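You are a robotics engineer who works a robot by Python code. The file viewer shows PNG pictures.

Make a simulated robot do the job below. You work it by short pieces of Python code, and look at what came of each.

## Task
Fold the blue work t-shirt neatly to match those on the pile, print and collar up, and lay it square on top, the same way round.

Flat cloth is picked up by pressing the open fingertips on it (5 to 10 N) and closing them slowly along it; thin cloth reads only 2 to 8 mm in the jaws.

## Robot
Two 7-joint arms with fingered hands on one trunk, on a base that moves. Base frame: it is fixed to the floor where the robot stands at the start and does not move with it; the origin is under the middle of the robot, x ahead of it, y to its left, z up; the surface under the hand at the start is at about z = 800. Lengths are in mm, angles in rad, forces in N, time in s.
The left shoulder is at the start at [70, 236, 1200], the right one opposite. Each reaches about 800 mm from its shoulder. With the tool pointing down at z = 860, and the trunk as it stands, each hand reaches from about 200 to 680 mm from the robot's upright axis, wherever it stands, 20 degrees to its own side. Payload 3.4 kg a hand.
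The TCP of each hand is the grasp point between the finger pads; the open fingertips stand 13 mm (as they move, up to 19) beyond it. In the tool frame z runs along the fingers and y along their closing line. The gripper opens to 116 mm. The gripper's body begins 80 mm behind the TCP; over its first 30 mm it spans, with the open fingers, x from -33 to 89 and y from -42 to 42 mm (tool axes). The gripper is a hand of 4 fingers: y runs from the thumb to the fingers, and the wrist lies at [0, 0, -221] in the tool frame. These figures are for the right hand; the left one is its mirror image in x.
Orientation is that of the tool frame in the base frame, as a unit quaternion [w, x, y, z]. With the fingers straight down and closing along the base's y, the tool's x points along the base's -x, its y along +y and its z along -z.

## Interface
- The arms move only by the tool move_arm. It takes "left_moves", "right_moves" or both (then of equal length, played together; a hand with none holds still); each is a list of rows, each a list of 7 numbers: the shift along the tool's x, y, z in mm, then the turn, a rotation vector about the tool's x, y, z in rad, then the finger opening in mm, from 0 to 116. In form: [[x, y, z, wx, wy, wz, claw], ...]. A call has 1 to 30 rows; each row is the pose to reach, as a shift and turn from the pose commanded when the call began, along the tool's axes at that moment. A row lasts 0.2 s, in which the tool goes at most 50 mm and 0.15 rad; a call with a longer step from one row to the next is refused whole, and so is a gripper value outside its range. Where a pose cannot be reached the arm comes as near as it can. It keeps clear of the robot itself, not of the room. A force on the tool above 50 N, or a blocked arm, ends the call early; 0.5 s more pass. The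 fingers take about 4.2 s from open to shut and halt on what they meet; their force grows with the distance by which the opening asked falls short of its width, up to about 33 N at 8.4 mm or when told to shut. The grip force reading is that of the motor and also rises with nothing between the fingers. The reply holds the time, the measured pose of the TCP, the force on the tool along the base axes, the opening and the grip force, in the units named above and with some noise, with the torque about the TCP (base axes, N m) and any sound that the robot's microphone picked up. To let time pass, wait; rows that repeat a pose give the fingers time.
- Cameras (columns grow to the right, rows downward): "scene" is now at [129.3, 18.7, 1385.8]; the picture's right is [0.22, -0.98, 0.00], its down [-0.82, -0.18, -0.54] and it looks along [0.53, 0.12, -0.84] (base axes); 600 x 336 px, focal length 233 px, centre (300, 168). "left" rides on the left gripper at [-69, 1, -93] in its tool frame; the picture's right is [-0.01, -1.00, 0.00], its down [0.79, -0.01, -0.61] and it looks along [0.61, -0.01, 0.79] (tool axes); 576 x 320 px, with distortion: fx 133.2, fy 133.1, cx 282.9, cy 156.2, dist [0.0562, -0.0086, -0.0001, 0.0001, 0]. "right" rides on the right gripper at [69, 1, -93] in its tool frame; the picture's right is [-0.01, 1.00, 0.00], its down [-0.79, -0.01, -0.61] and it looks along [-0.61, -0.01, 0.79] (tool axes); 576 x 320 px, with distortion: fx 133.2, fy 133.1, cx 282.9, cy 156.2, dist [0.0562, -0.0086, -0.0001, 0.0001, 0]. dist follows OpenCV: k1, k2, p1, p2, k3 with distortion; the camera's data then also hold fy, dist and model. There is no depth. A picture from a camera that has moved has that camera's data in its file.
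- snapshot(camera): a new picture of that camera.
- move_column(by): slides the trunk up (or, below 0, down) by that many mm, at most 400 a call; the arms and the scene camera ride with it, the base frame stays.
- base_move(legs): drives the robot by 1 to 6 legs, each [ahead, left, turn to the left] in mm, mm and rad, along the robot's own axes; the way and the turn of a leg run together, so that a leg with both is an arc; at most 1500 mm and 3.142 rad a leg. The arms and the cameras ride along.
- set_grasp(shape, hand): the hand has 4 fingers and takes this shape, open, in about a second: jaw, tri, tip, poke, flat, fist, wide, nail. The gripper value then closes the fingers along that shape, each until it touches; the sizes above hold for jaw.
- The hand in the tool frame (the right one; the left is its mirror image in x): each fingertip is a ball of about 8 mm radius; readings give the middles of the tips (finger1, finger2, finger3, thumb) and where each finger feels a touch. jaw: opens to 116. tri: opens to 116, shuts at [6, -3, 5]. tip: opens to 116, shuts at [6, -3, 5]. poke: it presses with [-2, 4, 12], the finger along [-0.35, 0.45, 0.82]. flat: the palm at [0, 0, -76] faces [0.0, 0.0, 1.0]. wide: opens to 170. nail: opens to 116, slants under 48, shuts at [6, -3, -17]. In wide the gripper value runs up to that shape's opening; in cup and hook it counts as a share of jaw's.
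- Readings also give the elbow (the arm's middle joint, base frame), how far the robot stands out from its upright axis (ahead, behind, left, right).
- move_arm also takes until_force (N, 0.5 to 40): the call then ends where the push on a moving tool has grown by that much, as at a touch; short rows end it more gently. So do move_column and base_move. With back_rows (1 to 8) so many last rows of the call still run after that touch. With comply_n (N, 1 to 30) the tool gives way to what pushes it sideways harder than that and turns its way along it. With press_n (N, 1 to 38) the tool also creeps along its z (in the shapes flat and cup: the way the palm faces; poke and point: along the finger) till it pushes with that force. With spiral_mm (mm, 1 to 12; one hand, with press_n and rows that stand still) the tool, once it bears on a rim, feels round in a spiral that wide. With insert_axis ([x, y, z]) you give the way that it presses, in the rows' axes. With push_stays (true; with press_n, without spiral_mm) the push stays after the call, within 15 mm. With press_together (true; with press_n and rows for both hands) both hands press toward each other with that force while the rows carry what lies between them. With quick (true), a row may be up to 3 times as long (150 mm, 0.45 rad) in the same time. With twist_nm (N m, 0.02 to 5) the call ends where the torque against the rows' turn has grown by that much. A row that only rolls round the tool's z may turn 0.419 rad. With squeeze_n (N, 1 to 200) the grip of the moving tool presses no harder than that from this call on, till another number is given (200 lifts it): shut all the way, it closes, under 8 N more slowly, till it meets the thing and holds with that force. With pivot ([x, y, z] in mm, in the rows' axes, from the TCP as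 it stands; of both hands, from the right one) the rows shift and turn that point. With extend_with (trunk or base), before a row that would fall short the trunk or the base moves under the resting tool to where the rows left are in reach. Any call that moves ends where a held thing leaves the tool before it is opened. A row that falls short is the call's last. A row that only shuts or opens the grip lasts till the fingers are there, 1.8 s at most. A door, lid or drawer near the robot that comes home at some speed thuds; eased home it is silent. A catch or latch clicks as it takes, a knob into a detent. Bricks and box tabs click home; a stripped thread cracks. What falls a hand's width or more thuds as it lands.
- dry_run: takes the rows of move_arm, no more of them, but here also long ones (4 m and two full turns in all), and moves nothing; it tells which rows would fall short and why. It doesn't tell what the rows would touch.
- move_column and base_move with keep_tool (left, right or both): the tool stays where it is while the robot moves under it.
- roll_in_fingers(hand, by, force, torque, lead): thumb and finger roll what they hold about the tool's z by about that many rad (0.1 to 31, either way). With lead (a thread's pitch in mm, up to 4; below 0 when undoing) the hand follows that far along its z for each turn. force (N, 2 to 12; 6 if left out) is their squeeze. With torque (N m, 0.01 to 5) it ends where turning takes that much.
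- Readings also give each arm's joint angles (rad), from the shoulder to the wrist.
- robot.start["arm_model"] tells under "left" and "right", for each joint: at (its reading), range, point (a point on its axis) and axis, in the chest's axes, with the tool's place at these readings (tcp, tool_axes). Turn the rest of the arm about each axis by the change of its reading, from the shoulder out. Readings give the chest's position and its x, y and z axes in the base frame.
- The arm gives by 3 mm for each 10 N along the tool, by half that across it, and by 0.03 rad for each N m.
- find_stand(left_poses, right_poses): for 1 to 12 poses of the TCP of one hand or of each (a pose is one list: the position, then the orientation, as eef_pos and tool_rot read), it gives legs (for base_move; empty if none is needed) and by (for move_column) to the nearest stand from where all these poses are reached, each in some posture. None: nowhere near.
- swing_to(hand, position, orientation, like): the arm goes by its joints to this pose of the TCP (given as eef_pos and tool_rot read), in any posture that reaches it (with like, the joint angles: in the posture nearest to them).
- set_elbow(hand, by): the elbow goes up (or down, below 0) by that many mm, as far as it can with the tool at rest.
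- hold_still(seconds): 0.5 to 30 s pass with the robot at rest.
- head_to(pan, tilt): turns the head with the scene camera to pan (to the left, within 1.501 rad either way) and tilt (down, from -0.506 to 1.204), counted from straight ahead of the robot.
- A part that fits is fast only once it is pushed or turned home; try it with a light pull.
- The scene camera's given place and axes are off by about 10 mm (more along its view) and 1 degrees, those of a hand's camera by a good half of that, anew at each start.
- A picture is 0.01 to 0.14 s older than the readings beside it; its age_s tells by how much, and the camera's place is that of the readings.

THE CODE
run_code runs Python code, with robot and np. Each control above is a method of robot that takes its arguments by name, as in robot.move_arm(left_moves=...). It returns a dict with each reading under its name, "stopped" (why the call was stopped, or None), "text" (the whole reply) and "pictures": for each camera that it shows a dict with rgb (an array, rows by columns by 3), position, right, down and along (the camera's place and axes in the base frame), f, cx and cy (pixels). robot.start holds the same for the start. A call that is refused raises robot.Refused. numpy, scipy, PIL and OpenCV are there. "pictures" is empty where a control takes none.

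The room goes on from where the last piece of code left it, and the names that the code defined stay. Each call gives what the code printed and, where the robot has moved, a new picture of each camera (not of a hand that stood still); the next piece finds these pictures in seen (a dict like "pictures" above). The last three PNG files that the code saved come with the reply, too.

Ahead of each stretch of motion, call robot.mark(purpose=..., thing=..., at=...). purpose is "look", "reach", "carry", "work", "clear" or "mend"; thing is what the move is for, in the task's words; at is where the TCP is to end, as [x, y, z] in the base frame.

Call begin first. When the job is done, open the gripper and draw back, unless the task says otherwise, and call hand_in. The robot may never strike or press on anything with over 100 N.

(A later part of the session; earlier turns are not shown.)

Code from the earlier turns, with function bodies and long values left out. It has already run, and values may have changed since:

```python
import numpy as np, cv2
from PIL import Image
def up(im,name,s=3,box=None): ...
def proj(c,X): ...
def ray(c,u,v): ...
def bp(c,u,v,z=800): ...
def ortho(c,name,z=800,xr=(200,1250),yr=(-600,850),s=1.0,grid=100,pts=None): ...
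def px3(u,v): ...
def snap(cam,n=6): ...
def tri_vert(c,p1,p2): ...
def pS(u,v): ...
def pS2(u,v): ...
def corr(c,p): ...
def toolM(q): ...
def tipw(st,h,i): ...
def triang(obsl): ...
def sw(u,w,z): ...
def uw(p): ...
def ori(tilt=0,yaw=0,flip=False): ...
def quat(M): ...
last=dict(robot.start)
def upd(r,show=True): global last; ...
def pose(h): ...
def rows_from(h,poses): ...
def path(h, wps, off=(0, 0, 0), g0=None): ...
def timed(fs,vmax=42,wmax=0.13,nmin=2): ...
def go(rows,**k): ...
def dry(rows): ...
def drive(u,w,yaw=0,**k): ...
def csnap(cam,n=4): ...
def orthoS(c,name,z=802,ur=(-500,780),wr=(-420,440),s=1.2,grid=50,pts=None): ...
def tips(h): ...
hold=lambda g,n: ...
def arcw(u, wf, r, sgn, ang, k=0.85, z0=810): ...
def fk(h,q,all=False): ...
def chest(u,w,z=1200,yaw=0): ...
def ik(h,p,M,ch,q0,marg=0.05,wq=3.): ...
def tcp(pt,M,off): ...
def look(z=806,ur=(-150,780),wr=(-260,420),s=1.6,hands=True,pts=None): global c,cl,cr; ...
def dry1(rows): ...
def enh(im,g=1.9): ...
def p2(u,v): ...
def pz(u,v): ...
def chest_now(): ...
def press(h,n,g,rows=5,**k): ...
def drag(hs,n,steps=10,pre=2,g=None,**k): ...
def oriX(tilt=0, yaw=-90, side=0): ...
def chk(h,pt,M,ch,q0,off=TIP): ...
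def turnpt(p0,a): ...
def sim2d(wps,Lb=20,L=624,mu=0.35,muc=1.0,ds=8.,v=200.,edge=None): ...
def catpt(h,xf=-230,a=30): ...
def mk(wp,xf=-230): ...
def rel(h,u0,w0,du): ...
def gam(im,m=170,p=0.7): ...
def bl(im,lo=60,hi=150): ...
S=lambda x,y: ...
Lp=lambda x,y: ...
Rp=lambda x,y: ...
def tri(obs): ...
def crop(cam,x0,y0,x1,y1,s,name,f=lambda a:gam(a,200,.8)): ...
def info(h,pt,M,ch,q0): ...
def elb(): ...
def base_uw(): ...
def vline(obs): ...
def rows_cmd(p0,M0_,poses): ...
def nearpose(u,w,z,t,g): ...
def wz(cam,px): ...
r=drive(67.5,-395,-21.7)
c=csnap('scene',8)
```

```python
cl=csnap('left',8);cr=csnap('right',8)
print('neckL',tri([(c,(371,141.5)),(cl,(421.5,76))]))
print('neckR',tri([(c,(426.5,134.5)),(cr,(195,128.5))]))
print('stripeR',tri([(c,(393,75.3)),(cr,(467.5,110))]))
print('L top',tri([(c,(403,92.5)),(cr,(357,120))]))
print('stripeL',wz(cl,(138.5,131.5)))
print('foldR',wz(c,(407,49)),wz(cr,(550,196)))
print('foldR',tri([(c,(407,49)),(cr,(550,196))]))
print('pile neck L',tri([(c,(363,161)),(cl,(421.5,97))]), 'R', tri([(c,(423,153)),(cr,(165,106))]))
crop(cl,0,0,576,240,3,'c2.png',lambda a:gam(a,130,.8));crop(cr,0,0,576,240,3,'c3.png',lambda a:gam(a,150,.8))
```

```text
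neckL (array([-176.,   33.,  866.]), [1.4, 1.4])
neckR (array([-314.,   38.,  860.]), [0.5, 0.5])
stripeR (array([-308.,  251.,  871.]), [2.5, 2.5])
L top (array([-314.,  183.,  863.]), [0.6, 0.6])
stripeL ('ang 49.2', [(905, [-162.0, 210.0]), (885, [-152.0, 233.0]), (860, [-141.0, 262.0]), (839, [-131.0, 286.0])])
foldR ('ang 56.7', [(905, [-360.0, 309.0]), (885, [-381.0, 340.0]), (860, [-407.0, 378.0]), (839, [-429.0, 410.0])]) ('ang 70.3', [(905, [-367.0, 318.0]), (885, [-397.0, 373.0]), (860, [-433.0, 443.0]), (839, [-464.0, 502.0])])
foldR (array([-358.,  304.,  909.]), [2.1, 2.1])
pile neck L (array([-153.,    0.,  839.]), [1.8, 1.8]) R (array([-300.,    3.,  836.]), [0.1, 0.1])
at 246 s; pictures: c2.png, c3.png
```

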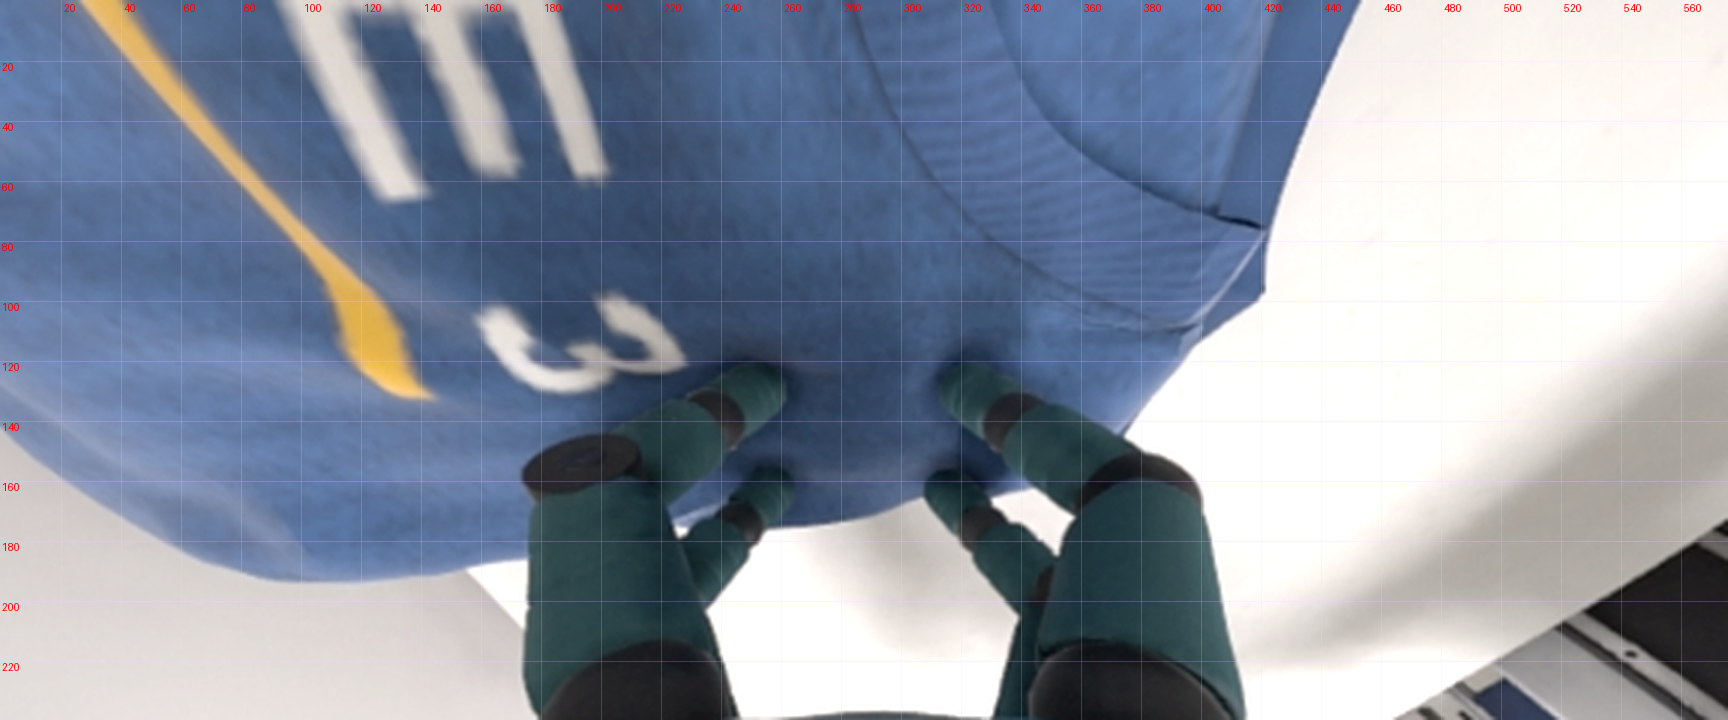

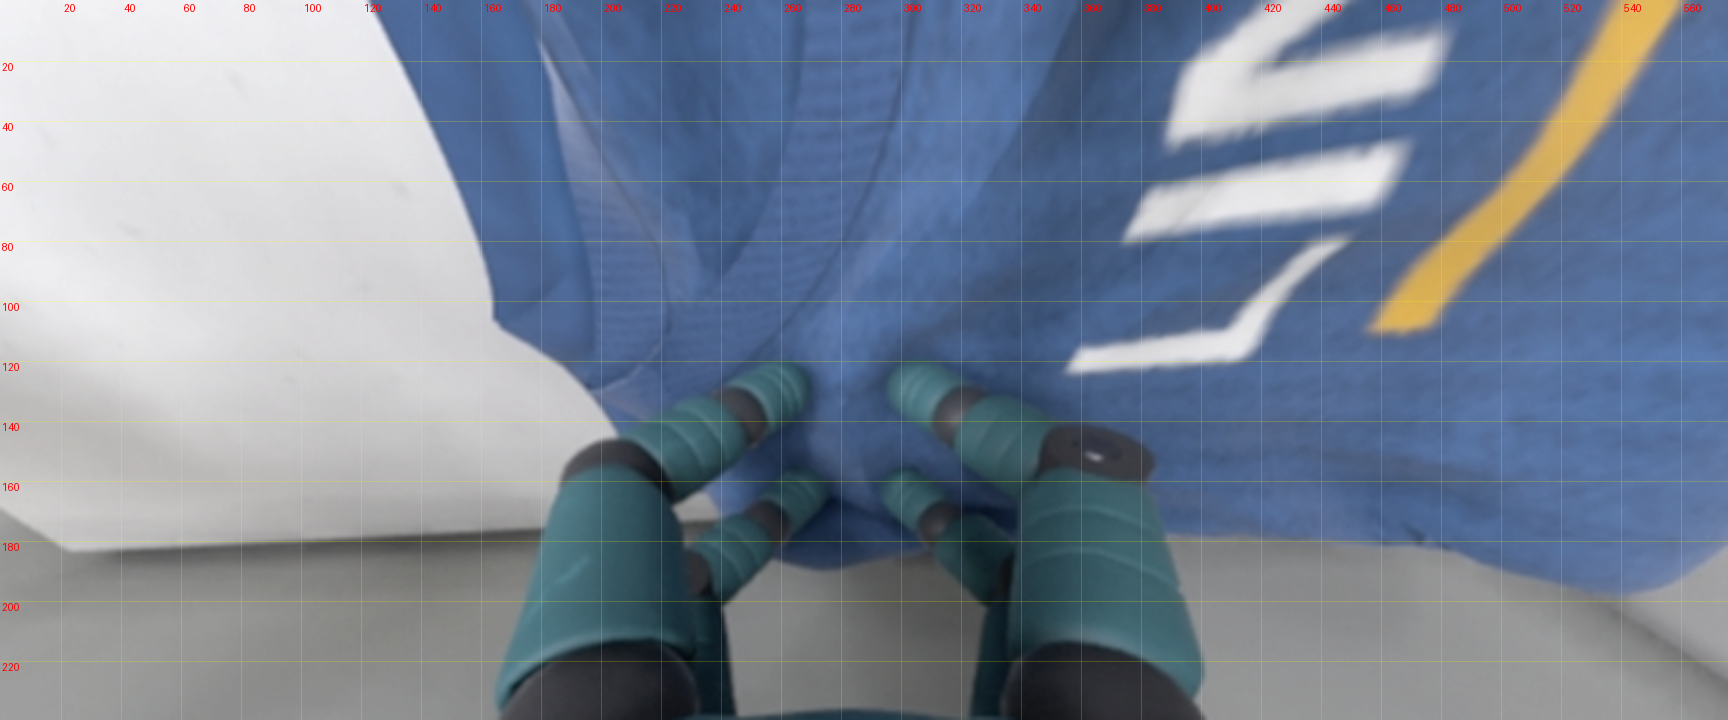

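```python
for h,pt in (('right',sw(-328,93,880)),('left',sw(-121,120,880))):
    q,t=info(h,pt,pose(h)[1],chest_now(),np.array(last[h+'_joint angles'])); print(h,t)
for n,px in dict(shL=(344,139),shL2=(332,128),shR=(445,118),notch=(437,126),pileShL=(332,147),pileShR=(442,135),leftfar=(314,72),leftmid=(321,106)).items():
    print(n,[ (z,uw(bp(c,*px,z))[:2].round().tolist()) for z in (880,865,839)])
for px in [(100,193),(60,184),(20,155),(160,187)]: print(px,wz(cl,px))
```

```text
right e0 d529 q[ 1.1  0.2 -0.6  1.   0.7 -2.   0.1] elbow[-315. -197. 1013.] worst u -364
left e0 d523 q[ 1.2  0.  -0.9  1.1  0.9 -1.9  1.2] elbow[ 148.   -4. 1029.] worst u -5
shL [(880, [-110.0, 40.0]), (865, [-116.0, 51.0]), (839, [-125.0, 71.0])]
shL2 [(880, [-91.0, 75.0]), (865, [-96.0, 88.0]), (839, [-104.0, 110.0])]
shR [(880, [-363.0, 64.0]), (865, [-378.0, 77.0]), (839, [-403.0, 98.0])]
notch [(880, [-332.0, 44.0]), (865, [-346.0, 55.0]), (839, [-370.0, 75.0])]
pileShL [(880, [-79.0, 22.0]), (865, [-83.0, 33.0]), (839, [-90.0, 52.0])]
pileShR [(880, [-331.0, 17.0]), (865, [-345.0, 27.0]), (839, [-368.0, 46.0])]
leftfar [(880, [-88.0, 283.0]), (865, [-93.0, 303.0]), (839, [-101.0, 338.0])]
leftmid [(880, [-81.0, 149.0]), (865, [-85.0, 165.0]), (839, [-93.0, 192.0])]
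(100, 193) ('ang 63.9', [(905, [-111.0, 273.0]), (885, [-87.0, 314.0]), (860, [-57.0, 365.0]), (839, [-33.0, 408.0])])
(60, 184) ('ang 66.5', [(905, [-122.0, 291.0]), (885, [-102.0, 337.0]), (860, [-76.0, 395.0]), (839, [-55.0, 443.0])])
(20, 155) ('ang 66.3', [(905, [-148.0, 290.0]), (885, [-135.0, 335.0]), (860, [-119.0, 392.0]), (839, [-105.0, 440.0])])
(160, 187) ('ang 54.1', [(905, [-115.0, 226.0]), (885, [-92.0, 253.0]), (860, [-64.0, 288.0]), (839, [-41.0, 317.0])])
at 246 s; pictures: none, as the robot has not moved
```

```python
robot.mark(purpose='mend',thing='blue work t-shirt',at=sw(-328,95,880).tolist())
r=drag({'left':(5,-9),'right':(3,-22)},4,steps=7,pre=1,g={'left':48,'right':48})
elb()
look(z=865,ur=(-480,120),wr=(-120,420),s=1.8)
crop(c,295,35,465,185,8,'s.png')
```

```text
t 249.1 stopped None base [284.6, 25.5, -0.307] chest z 1114.2
  left uwz [-121.5  122.   879.9] zax [ 0.   -0.01 -1.  ] F [1.6, -0.5, 2.9] gap 48.6 gf 0.1 q [1.189, 0.024, -0.948, 1.096, 0.916, -1.871, 1.168]
  right uwz [-328.4   95.9  879.6] zax [ 0.01  0.01 -1.  ] F [3.6, -0.2, 4.0] gap 32.0 gf 0.3 q [1.077, 0.206, -0.531, 1.052, 0.616, -1.96, 0.042]
elbows [ 150.   -5. 1027.] [-308. -197. 1008.] stands out [670.0, 260.0, 300.0, 350.0]
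at 250 s; pictures: scene, right, left, o1.png, h.png, s.png
```

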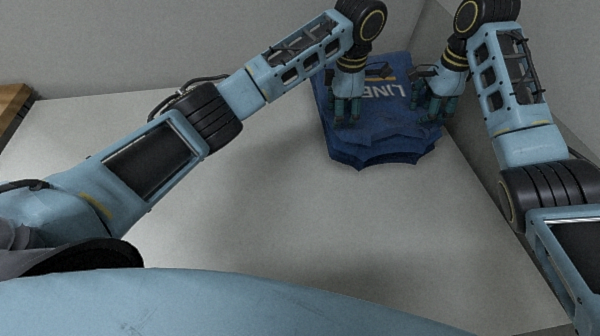

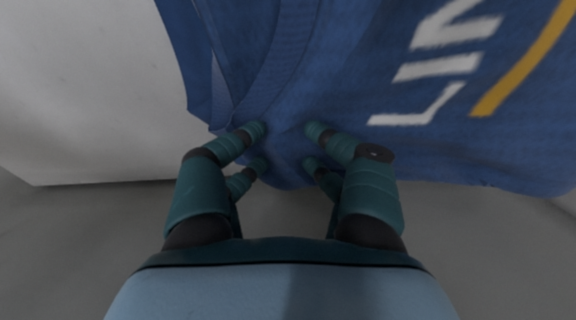

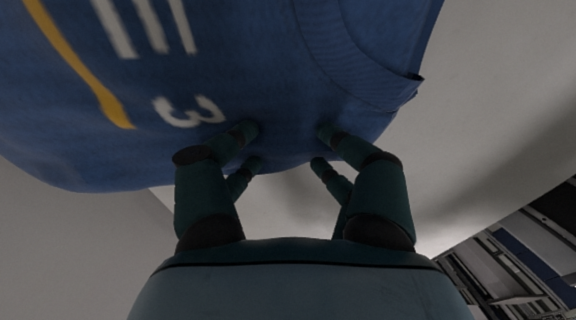

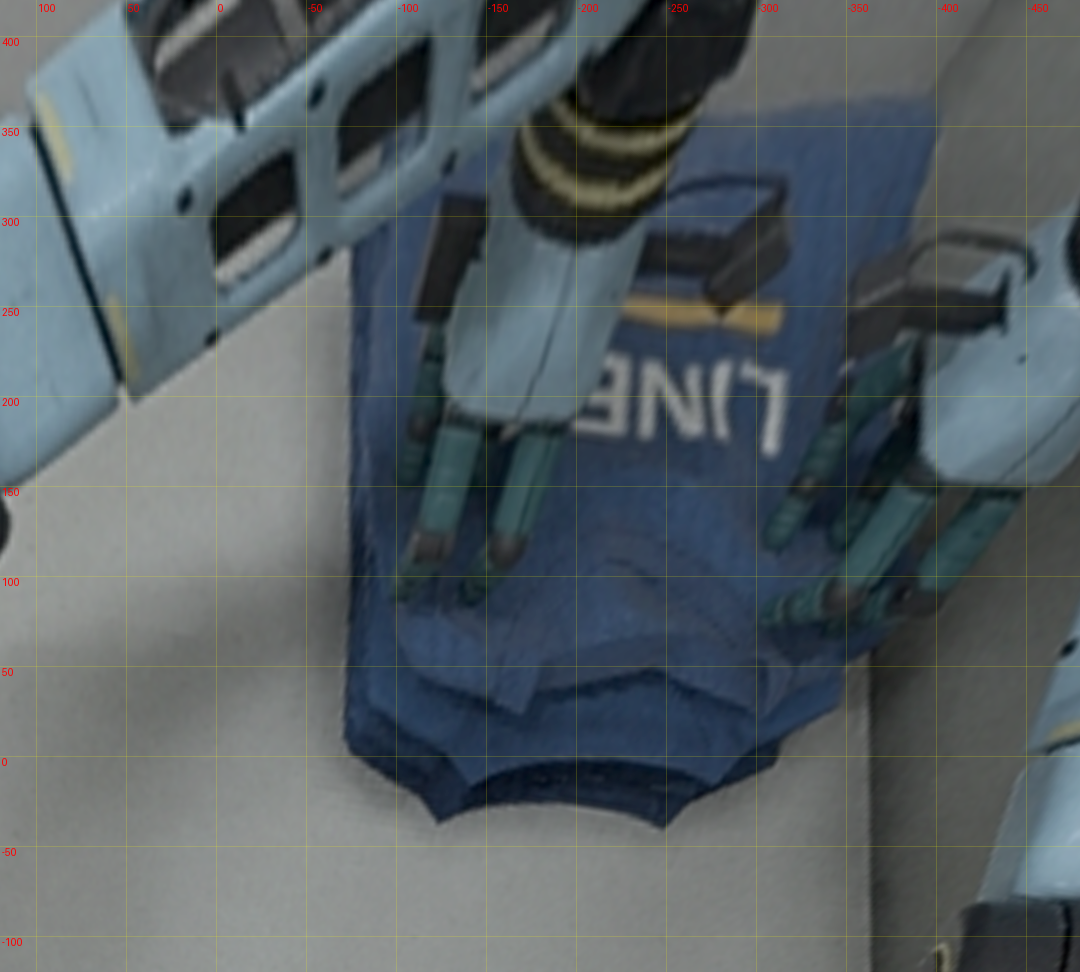

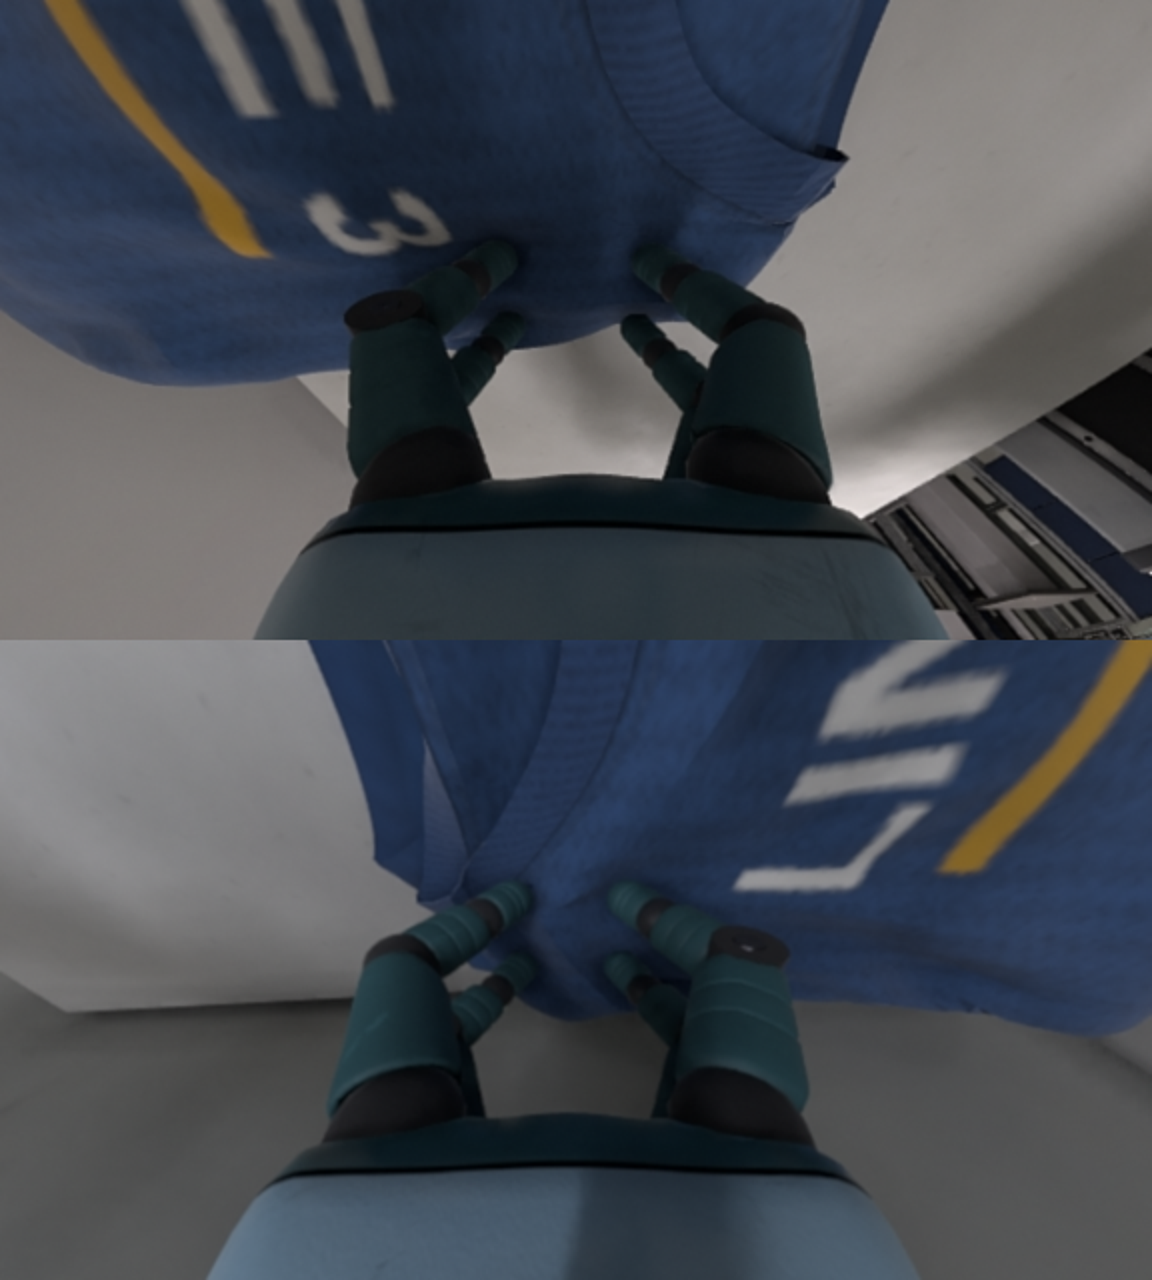

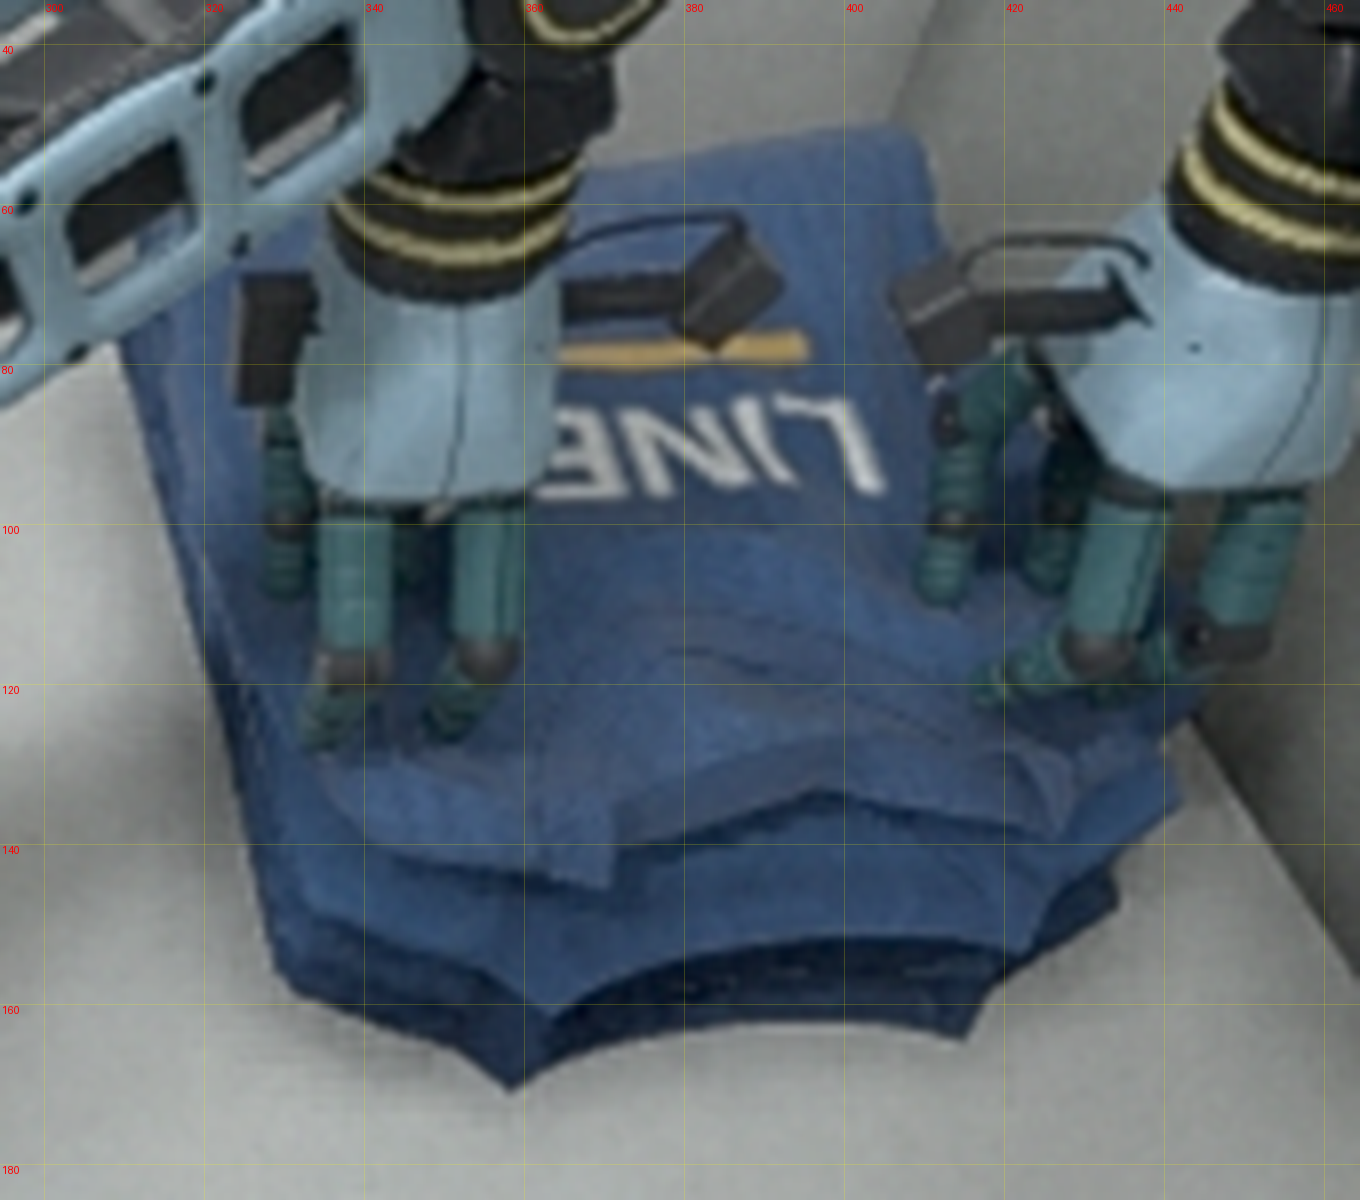

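```python
P=robot.start['pictures']
ims=[gam(P[k]['rgb'],200,.8) for k in ('left','right')]
Image.fromarray(np.vstack(ims)).resize((1152,1280),Image.BICUBIC).save('h.png')
for k in ('left','right'): print(k,uw(np.array(P[k]['position'])),P[k]['along'],P[k]['right'])
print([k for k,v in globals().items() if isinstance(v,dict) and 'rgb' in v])
```

```text
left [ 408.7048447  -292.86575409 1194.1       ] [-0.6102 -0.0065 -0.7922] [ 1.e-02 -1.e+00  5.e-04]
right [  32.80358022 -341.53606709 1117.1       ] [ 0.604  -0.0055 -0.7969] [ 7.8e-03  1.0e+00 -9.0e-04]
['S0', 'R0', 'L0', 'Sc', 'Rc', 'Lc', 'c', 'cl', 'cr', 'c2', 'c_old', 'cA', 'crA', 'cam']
at 250 s; pictures: h.png
```

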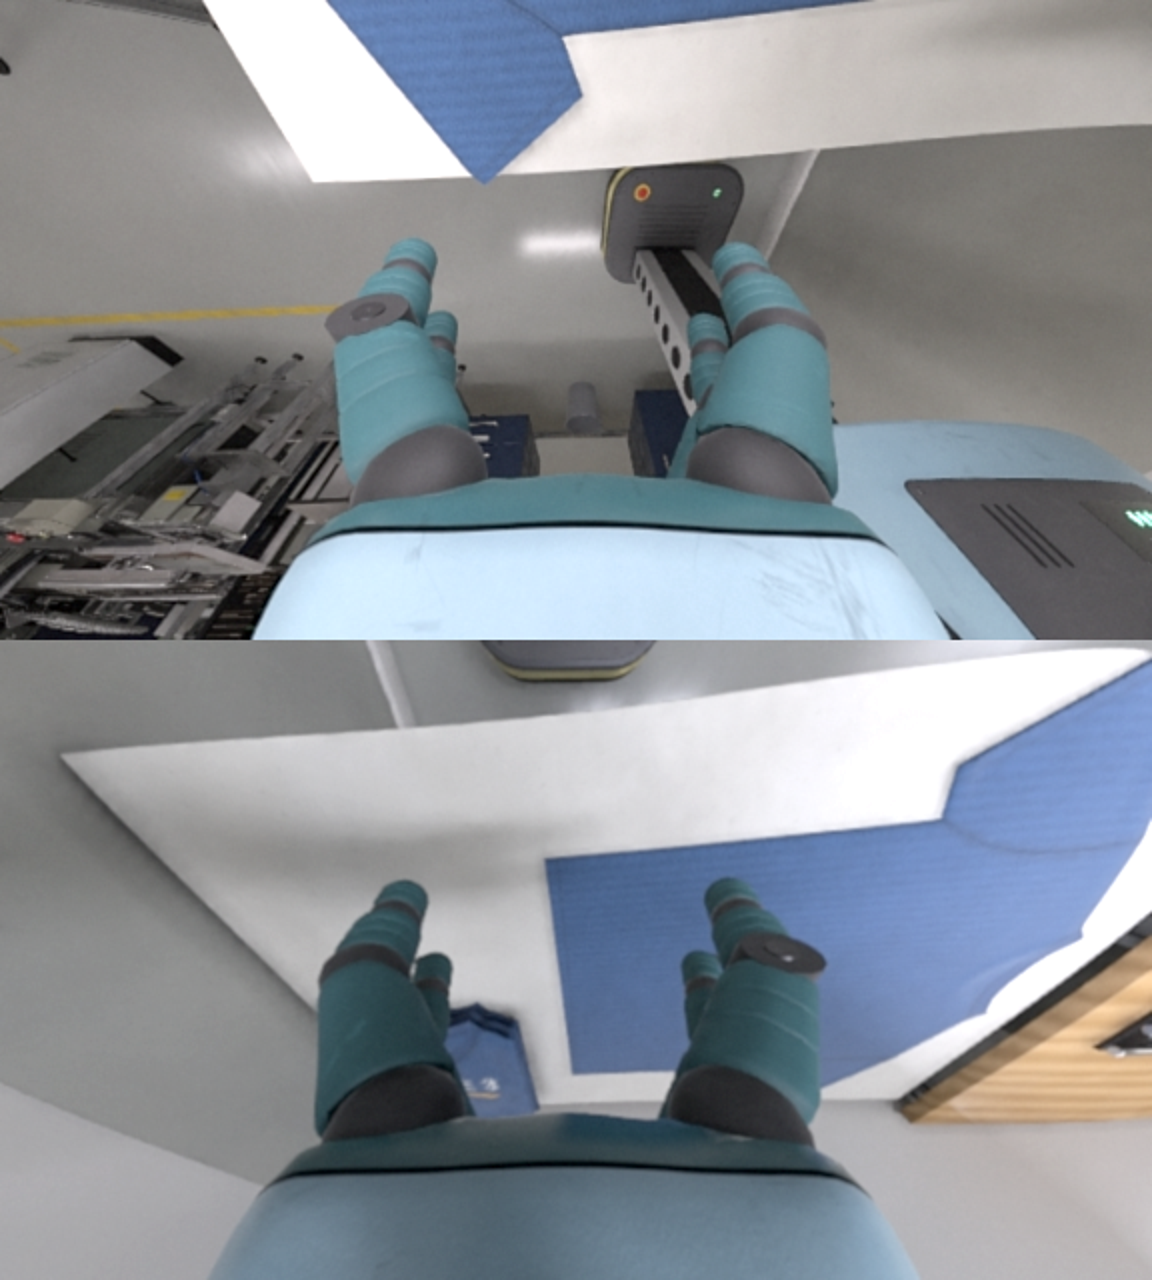

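```python
robot.mark(purpose='clear',thing='blue work t-shirt',at=sw(-122,122,1050).tolist())
r=upd(robot.move_column(by=170))
elb()
look(z=868,ur=(-480,20),wr=(-80,420),s=2)
c=csnap('scene',8)
crop(c,285,60,455,220,7,'s.png')
```

```text
t 252.7 stopped None base [284.5, 25.5, -0.307] chest z 1283.2
  left uwz [-121.5  121.8 1047.5] zax [ 0. -0. -1.] F [-1.2, -0.1, -0.1] gap 47.3 gf 0.0 q [1.187, 0.024, -0.949, 1.094, 0.918, -1.873, 1.166]
  right uwz [-329.    95.4 1047.2] zax [-0.    0.01 -1.  ] F [0.6, 0.0, -0.6] gap 47.6 gf 0.1 q [1.075, 0.206, -0.532, 1.051, 0.616, -1.962, 0.042]
elbows [ 150.   -5. 1196.] [-308. -197. 1176.] stands out [670.0, 260.0, 300.0, 350.0]
at 253 s; pictures: scene, right, left, o1.png, h.png, s.png
```

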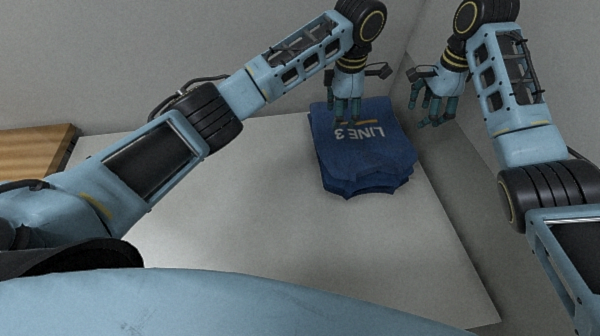

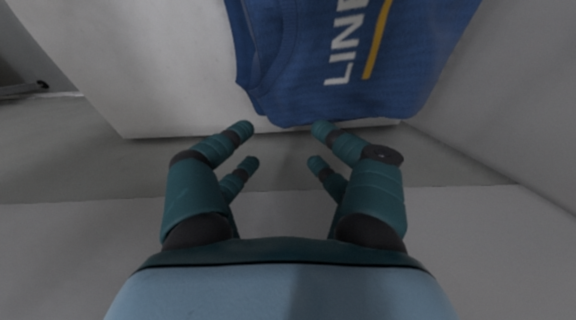

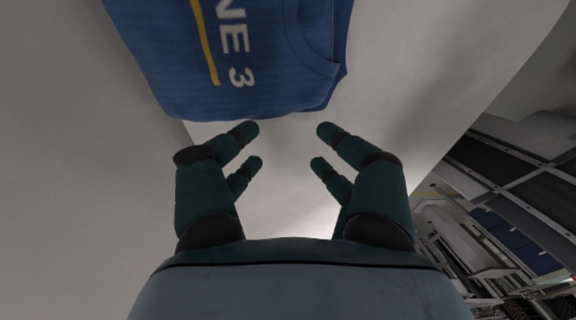

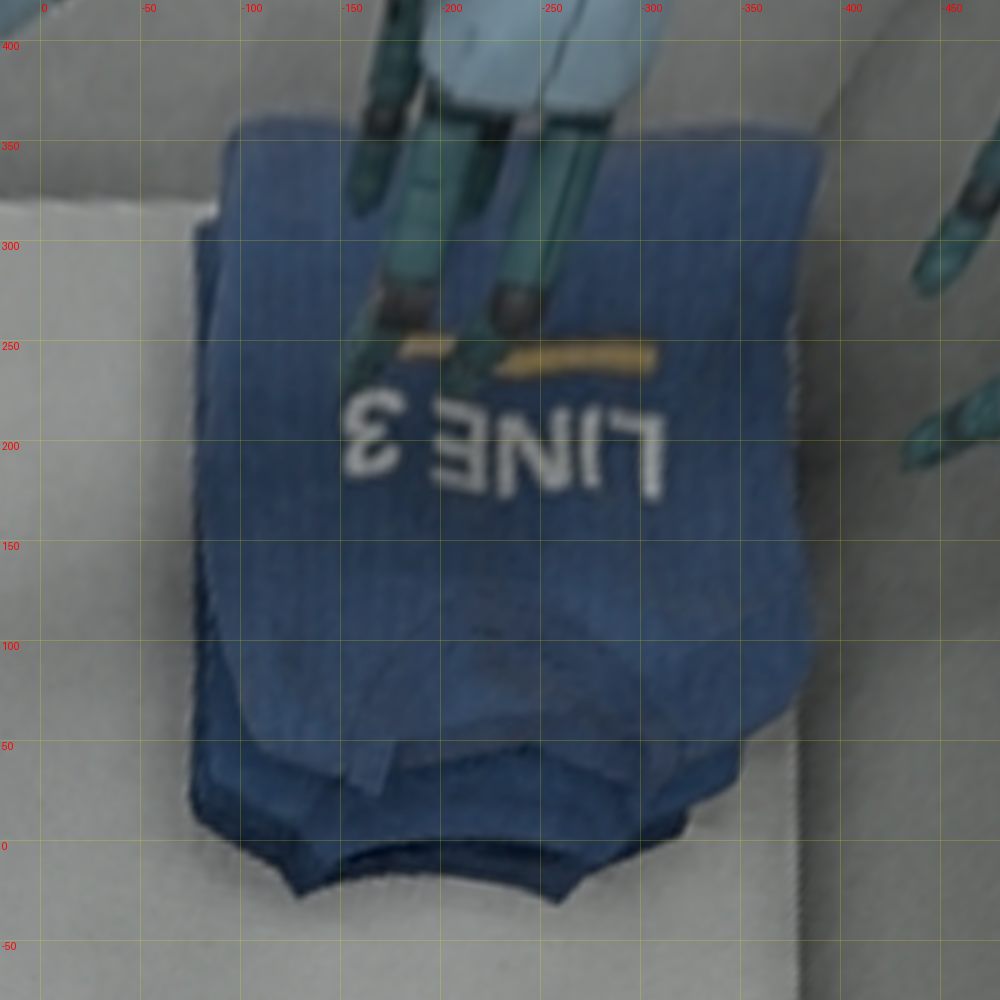

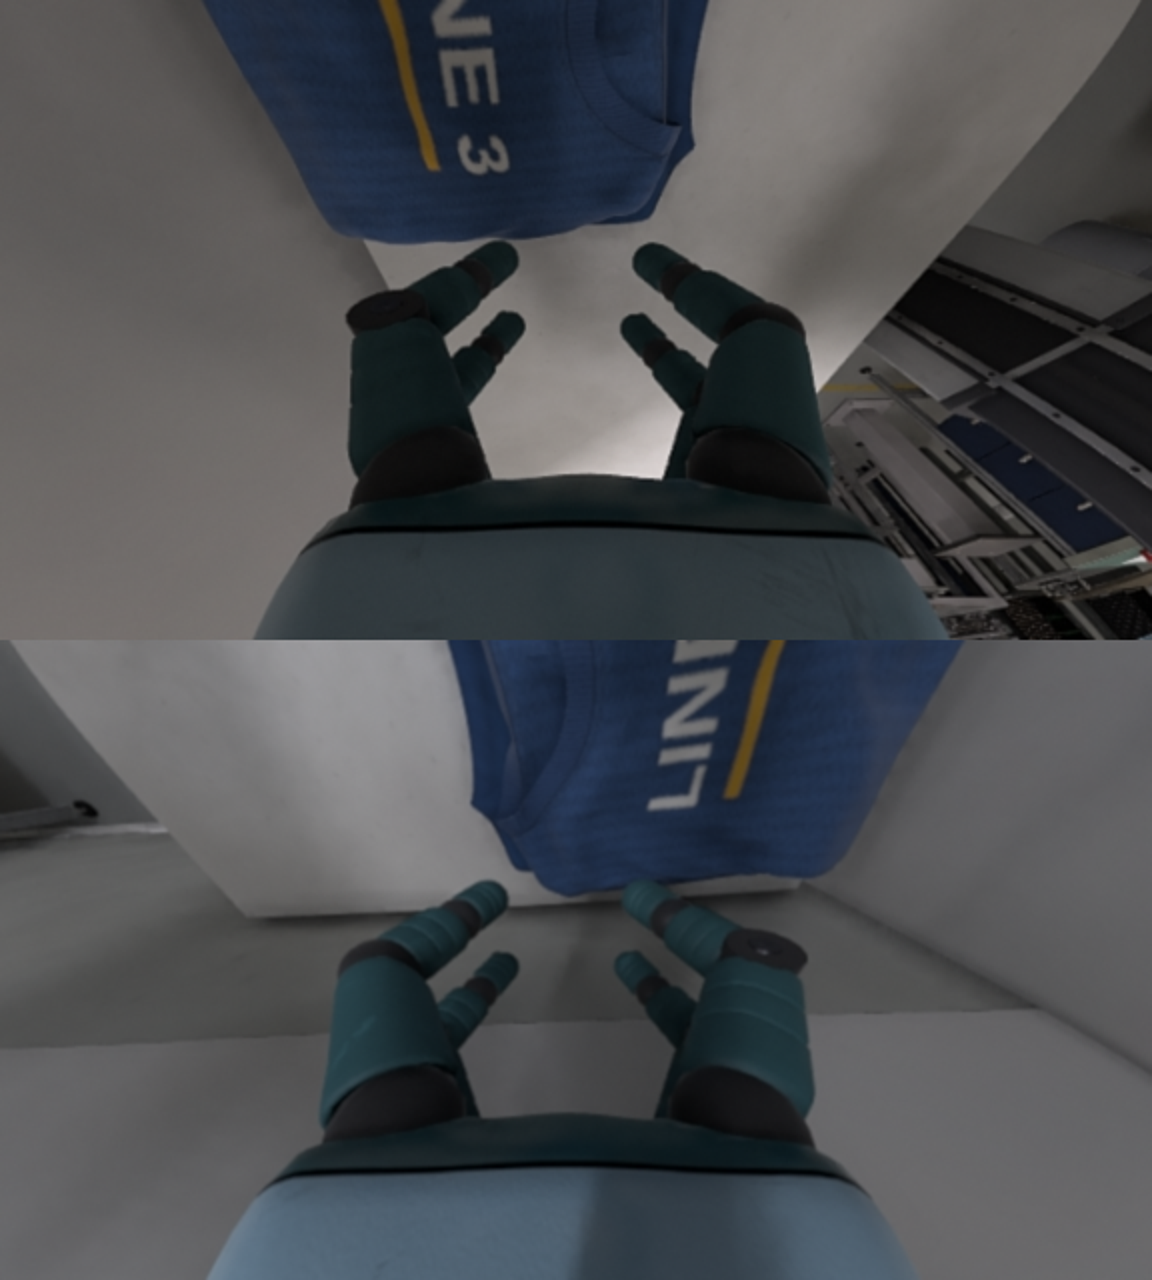

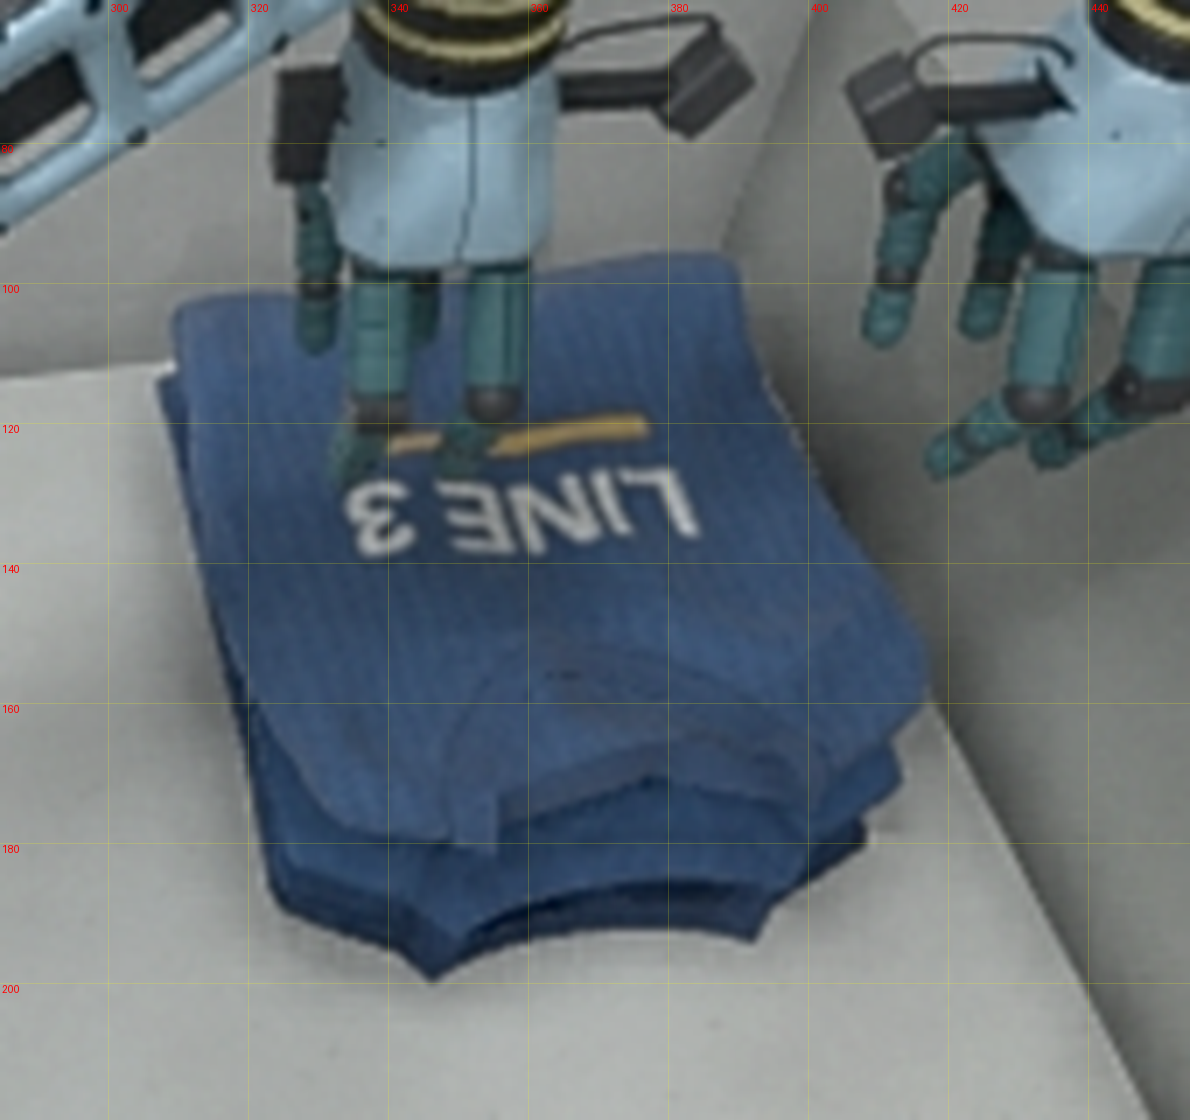

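```python
cl=csnap('left',8);cr=csnap('right',8)
crop(cl,90,0,370,135,6,'c2.png',lambda a:gam(a,120,.8));crop(cr,210,0,490,140,6,'c3.png',lambda a:gam(a,150,.8))
pile=[(-97,357),(-368,354),(-88,50),(-365,44),(-155,1),(-302,1),(-232,229)]
orthoS(cl,'a.png',z=868,ur=(-420,-40),wr=(-40,420),s=2,pts=pile);orthoS(cr,'b.png',z=868,ur=(-420,-40),wr=(-40,420),s=2,pts=pile)
A=np.hstack([np.array(Image.open('a.png')),np.array(Image.open('b.png'))]);Image.fromarray(gam(A,170,.9)).save('o1.png')
print(uw(cl['position']),uw(cr['position']),uw(c['position']))
```

```text
[-190.51572687  119.19283043 1141.84622832] [-262.2225636   100.13497396 1141.12165095] [  37.04416998 -269.20989205 1454.14422505]
at 253 s; pictures: a.png, b.png, o1.png
```

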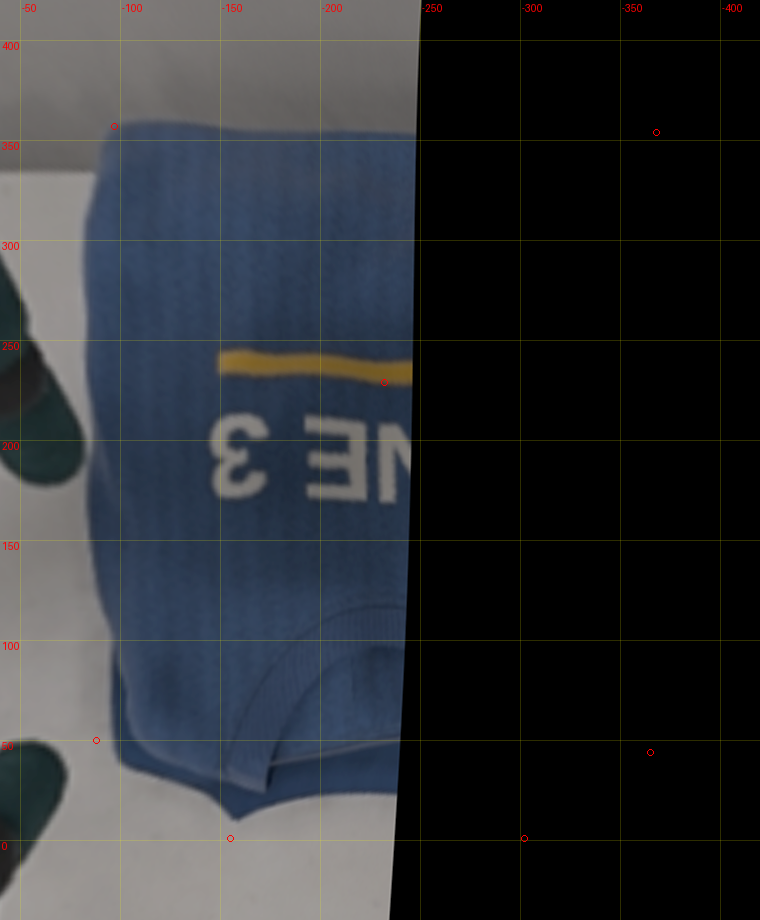

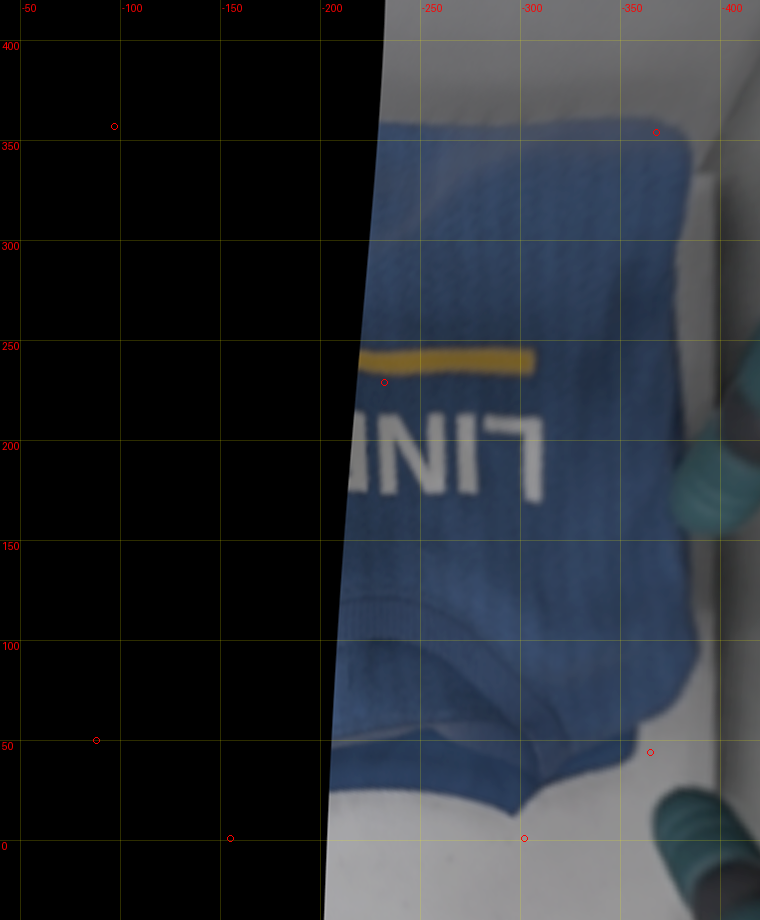

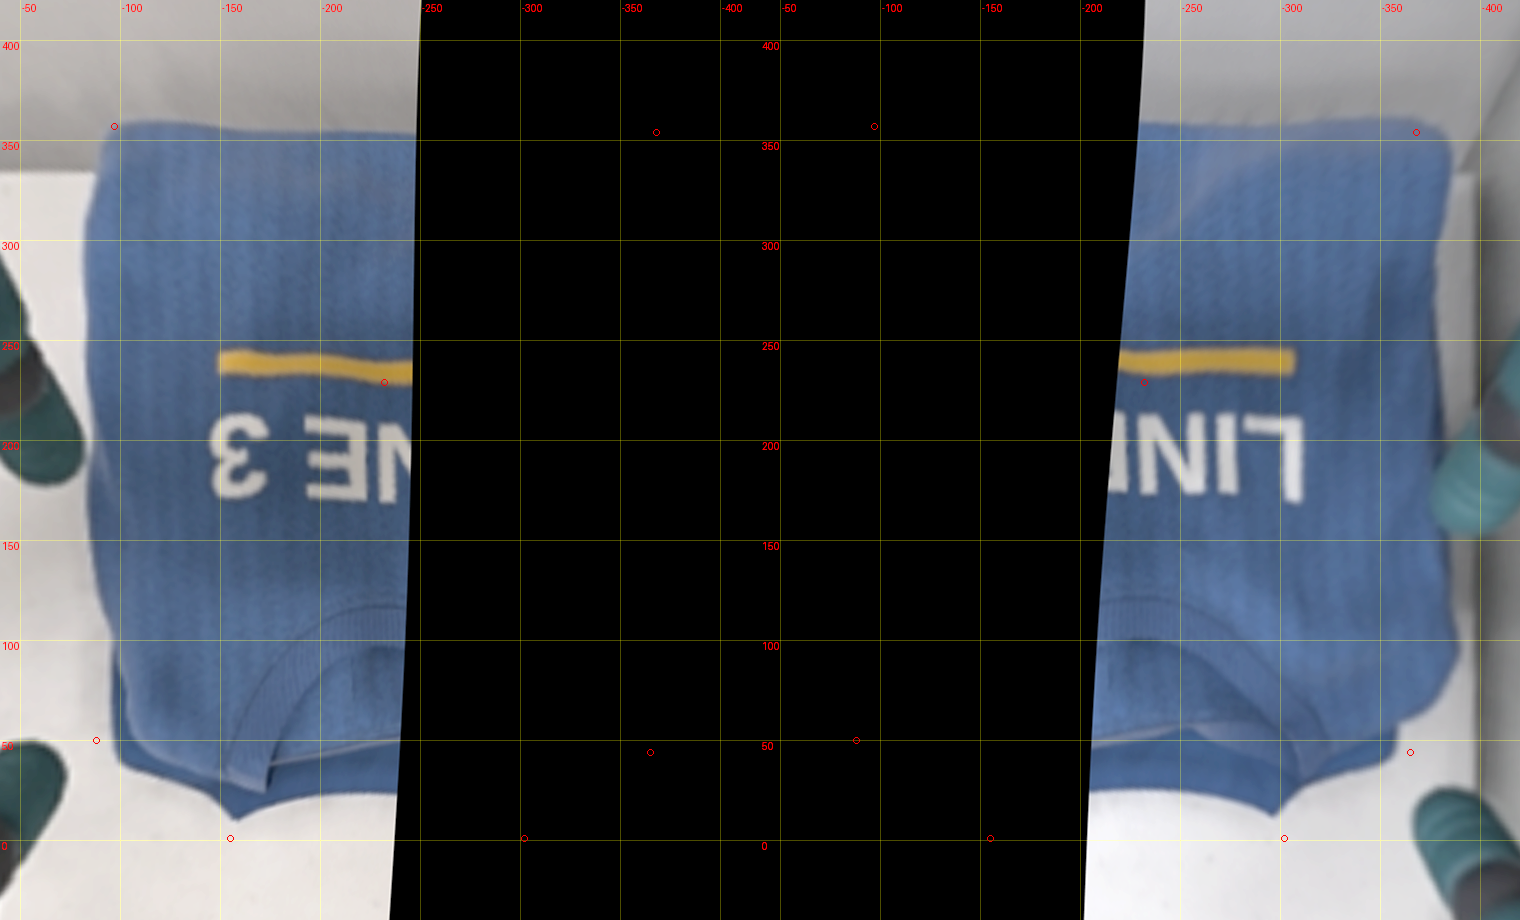

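```python
print(uw(np.array([0,0,0.])))
b=base_uw(); th=np.radians(-15-b[2])
def ride(p):
    d=uw(p)[:2]-b[:2]; return np.array([150+d[0]*np.cos(th)+d[1]*np.sin(th),-600+d[1]*np.cos(th)-d[0]*np.sin(th)])
print('left',ride(pose('left')[0]),'right',ride(pose('right')[0]),'elbow',ride(np.array(last['right_elbow'])))
cH,clH,crH=c,cl,cr
e=ride(pose('right')[0])
robot.mark(purpose='clear',thing='blue work t-shirt',at=sw(e[0],e[1],1047).tolist())
r=drive(150,-600,-15)
elb()
c=csnap('scene',8);cl=csnap('left',8);cr=csnap('right',8)
up(c['rgb'],'s.png',3)
orthoS(c,'o1.png',z=868,ur=(-480,20),wr=(-80,420),s=2,pts=pile)
Image.fromarray(gam(np.vstack([cl['rgb'],cr['rgb']]),170,.8)).resize((1152,1280),Image.BICUBIC).save('h.png')
```

```text
[  62.4151515  -683.29814054    0.        ]
left [ 22.07581509 -62.07028999] right [-187.03958917  -64.32366551] elbow [-199.89734192 -357.44206854]
leg [-218.0119078748108, 14.49669986678191, 0.11588644690662092]
t 255.1 stopped None base [84.2, 93.0, -0.196] chest z 1283.2
  left uwz [  20.8  -60.3 1047.6] zax [-0. -0. -1.] F [-1.2, -0.6, 0.0] gap 47.3 gf 0.0 q [1.187, 0.023, -0.948, 1.096, 0.92, -1.874, 1.168]
  right uwz [-187.9  -61.9 1047.1] zax [-0.    0.01 -1.  ] F [0.0, 0.5, 0.4] gap 47.6 gf 0.1 q [1.075, 0.204, -0.532, 1.051, 0.616, -1.963, 0.044]
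elbows [ 276. -218. 1196.] [-201. -356. 1176.] stands out [670.0, 260.0, 300.0, 350.0]
at 255 s; pictures: scene, right, left, s.png, o1.png, h.png
```

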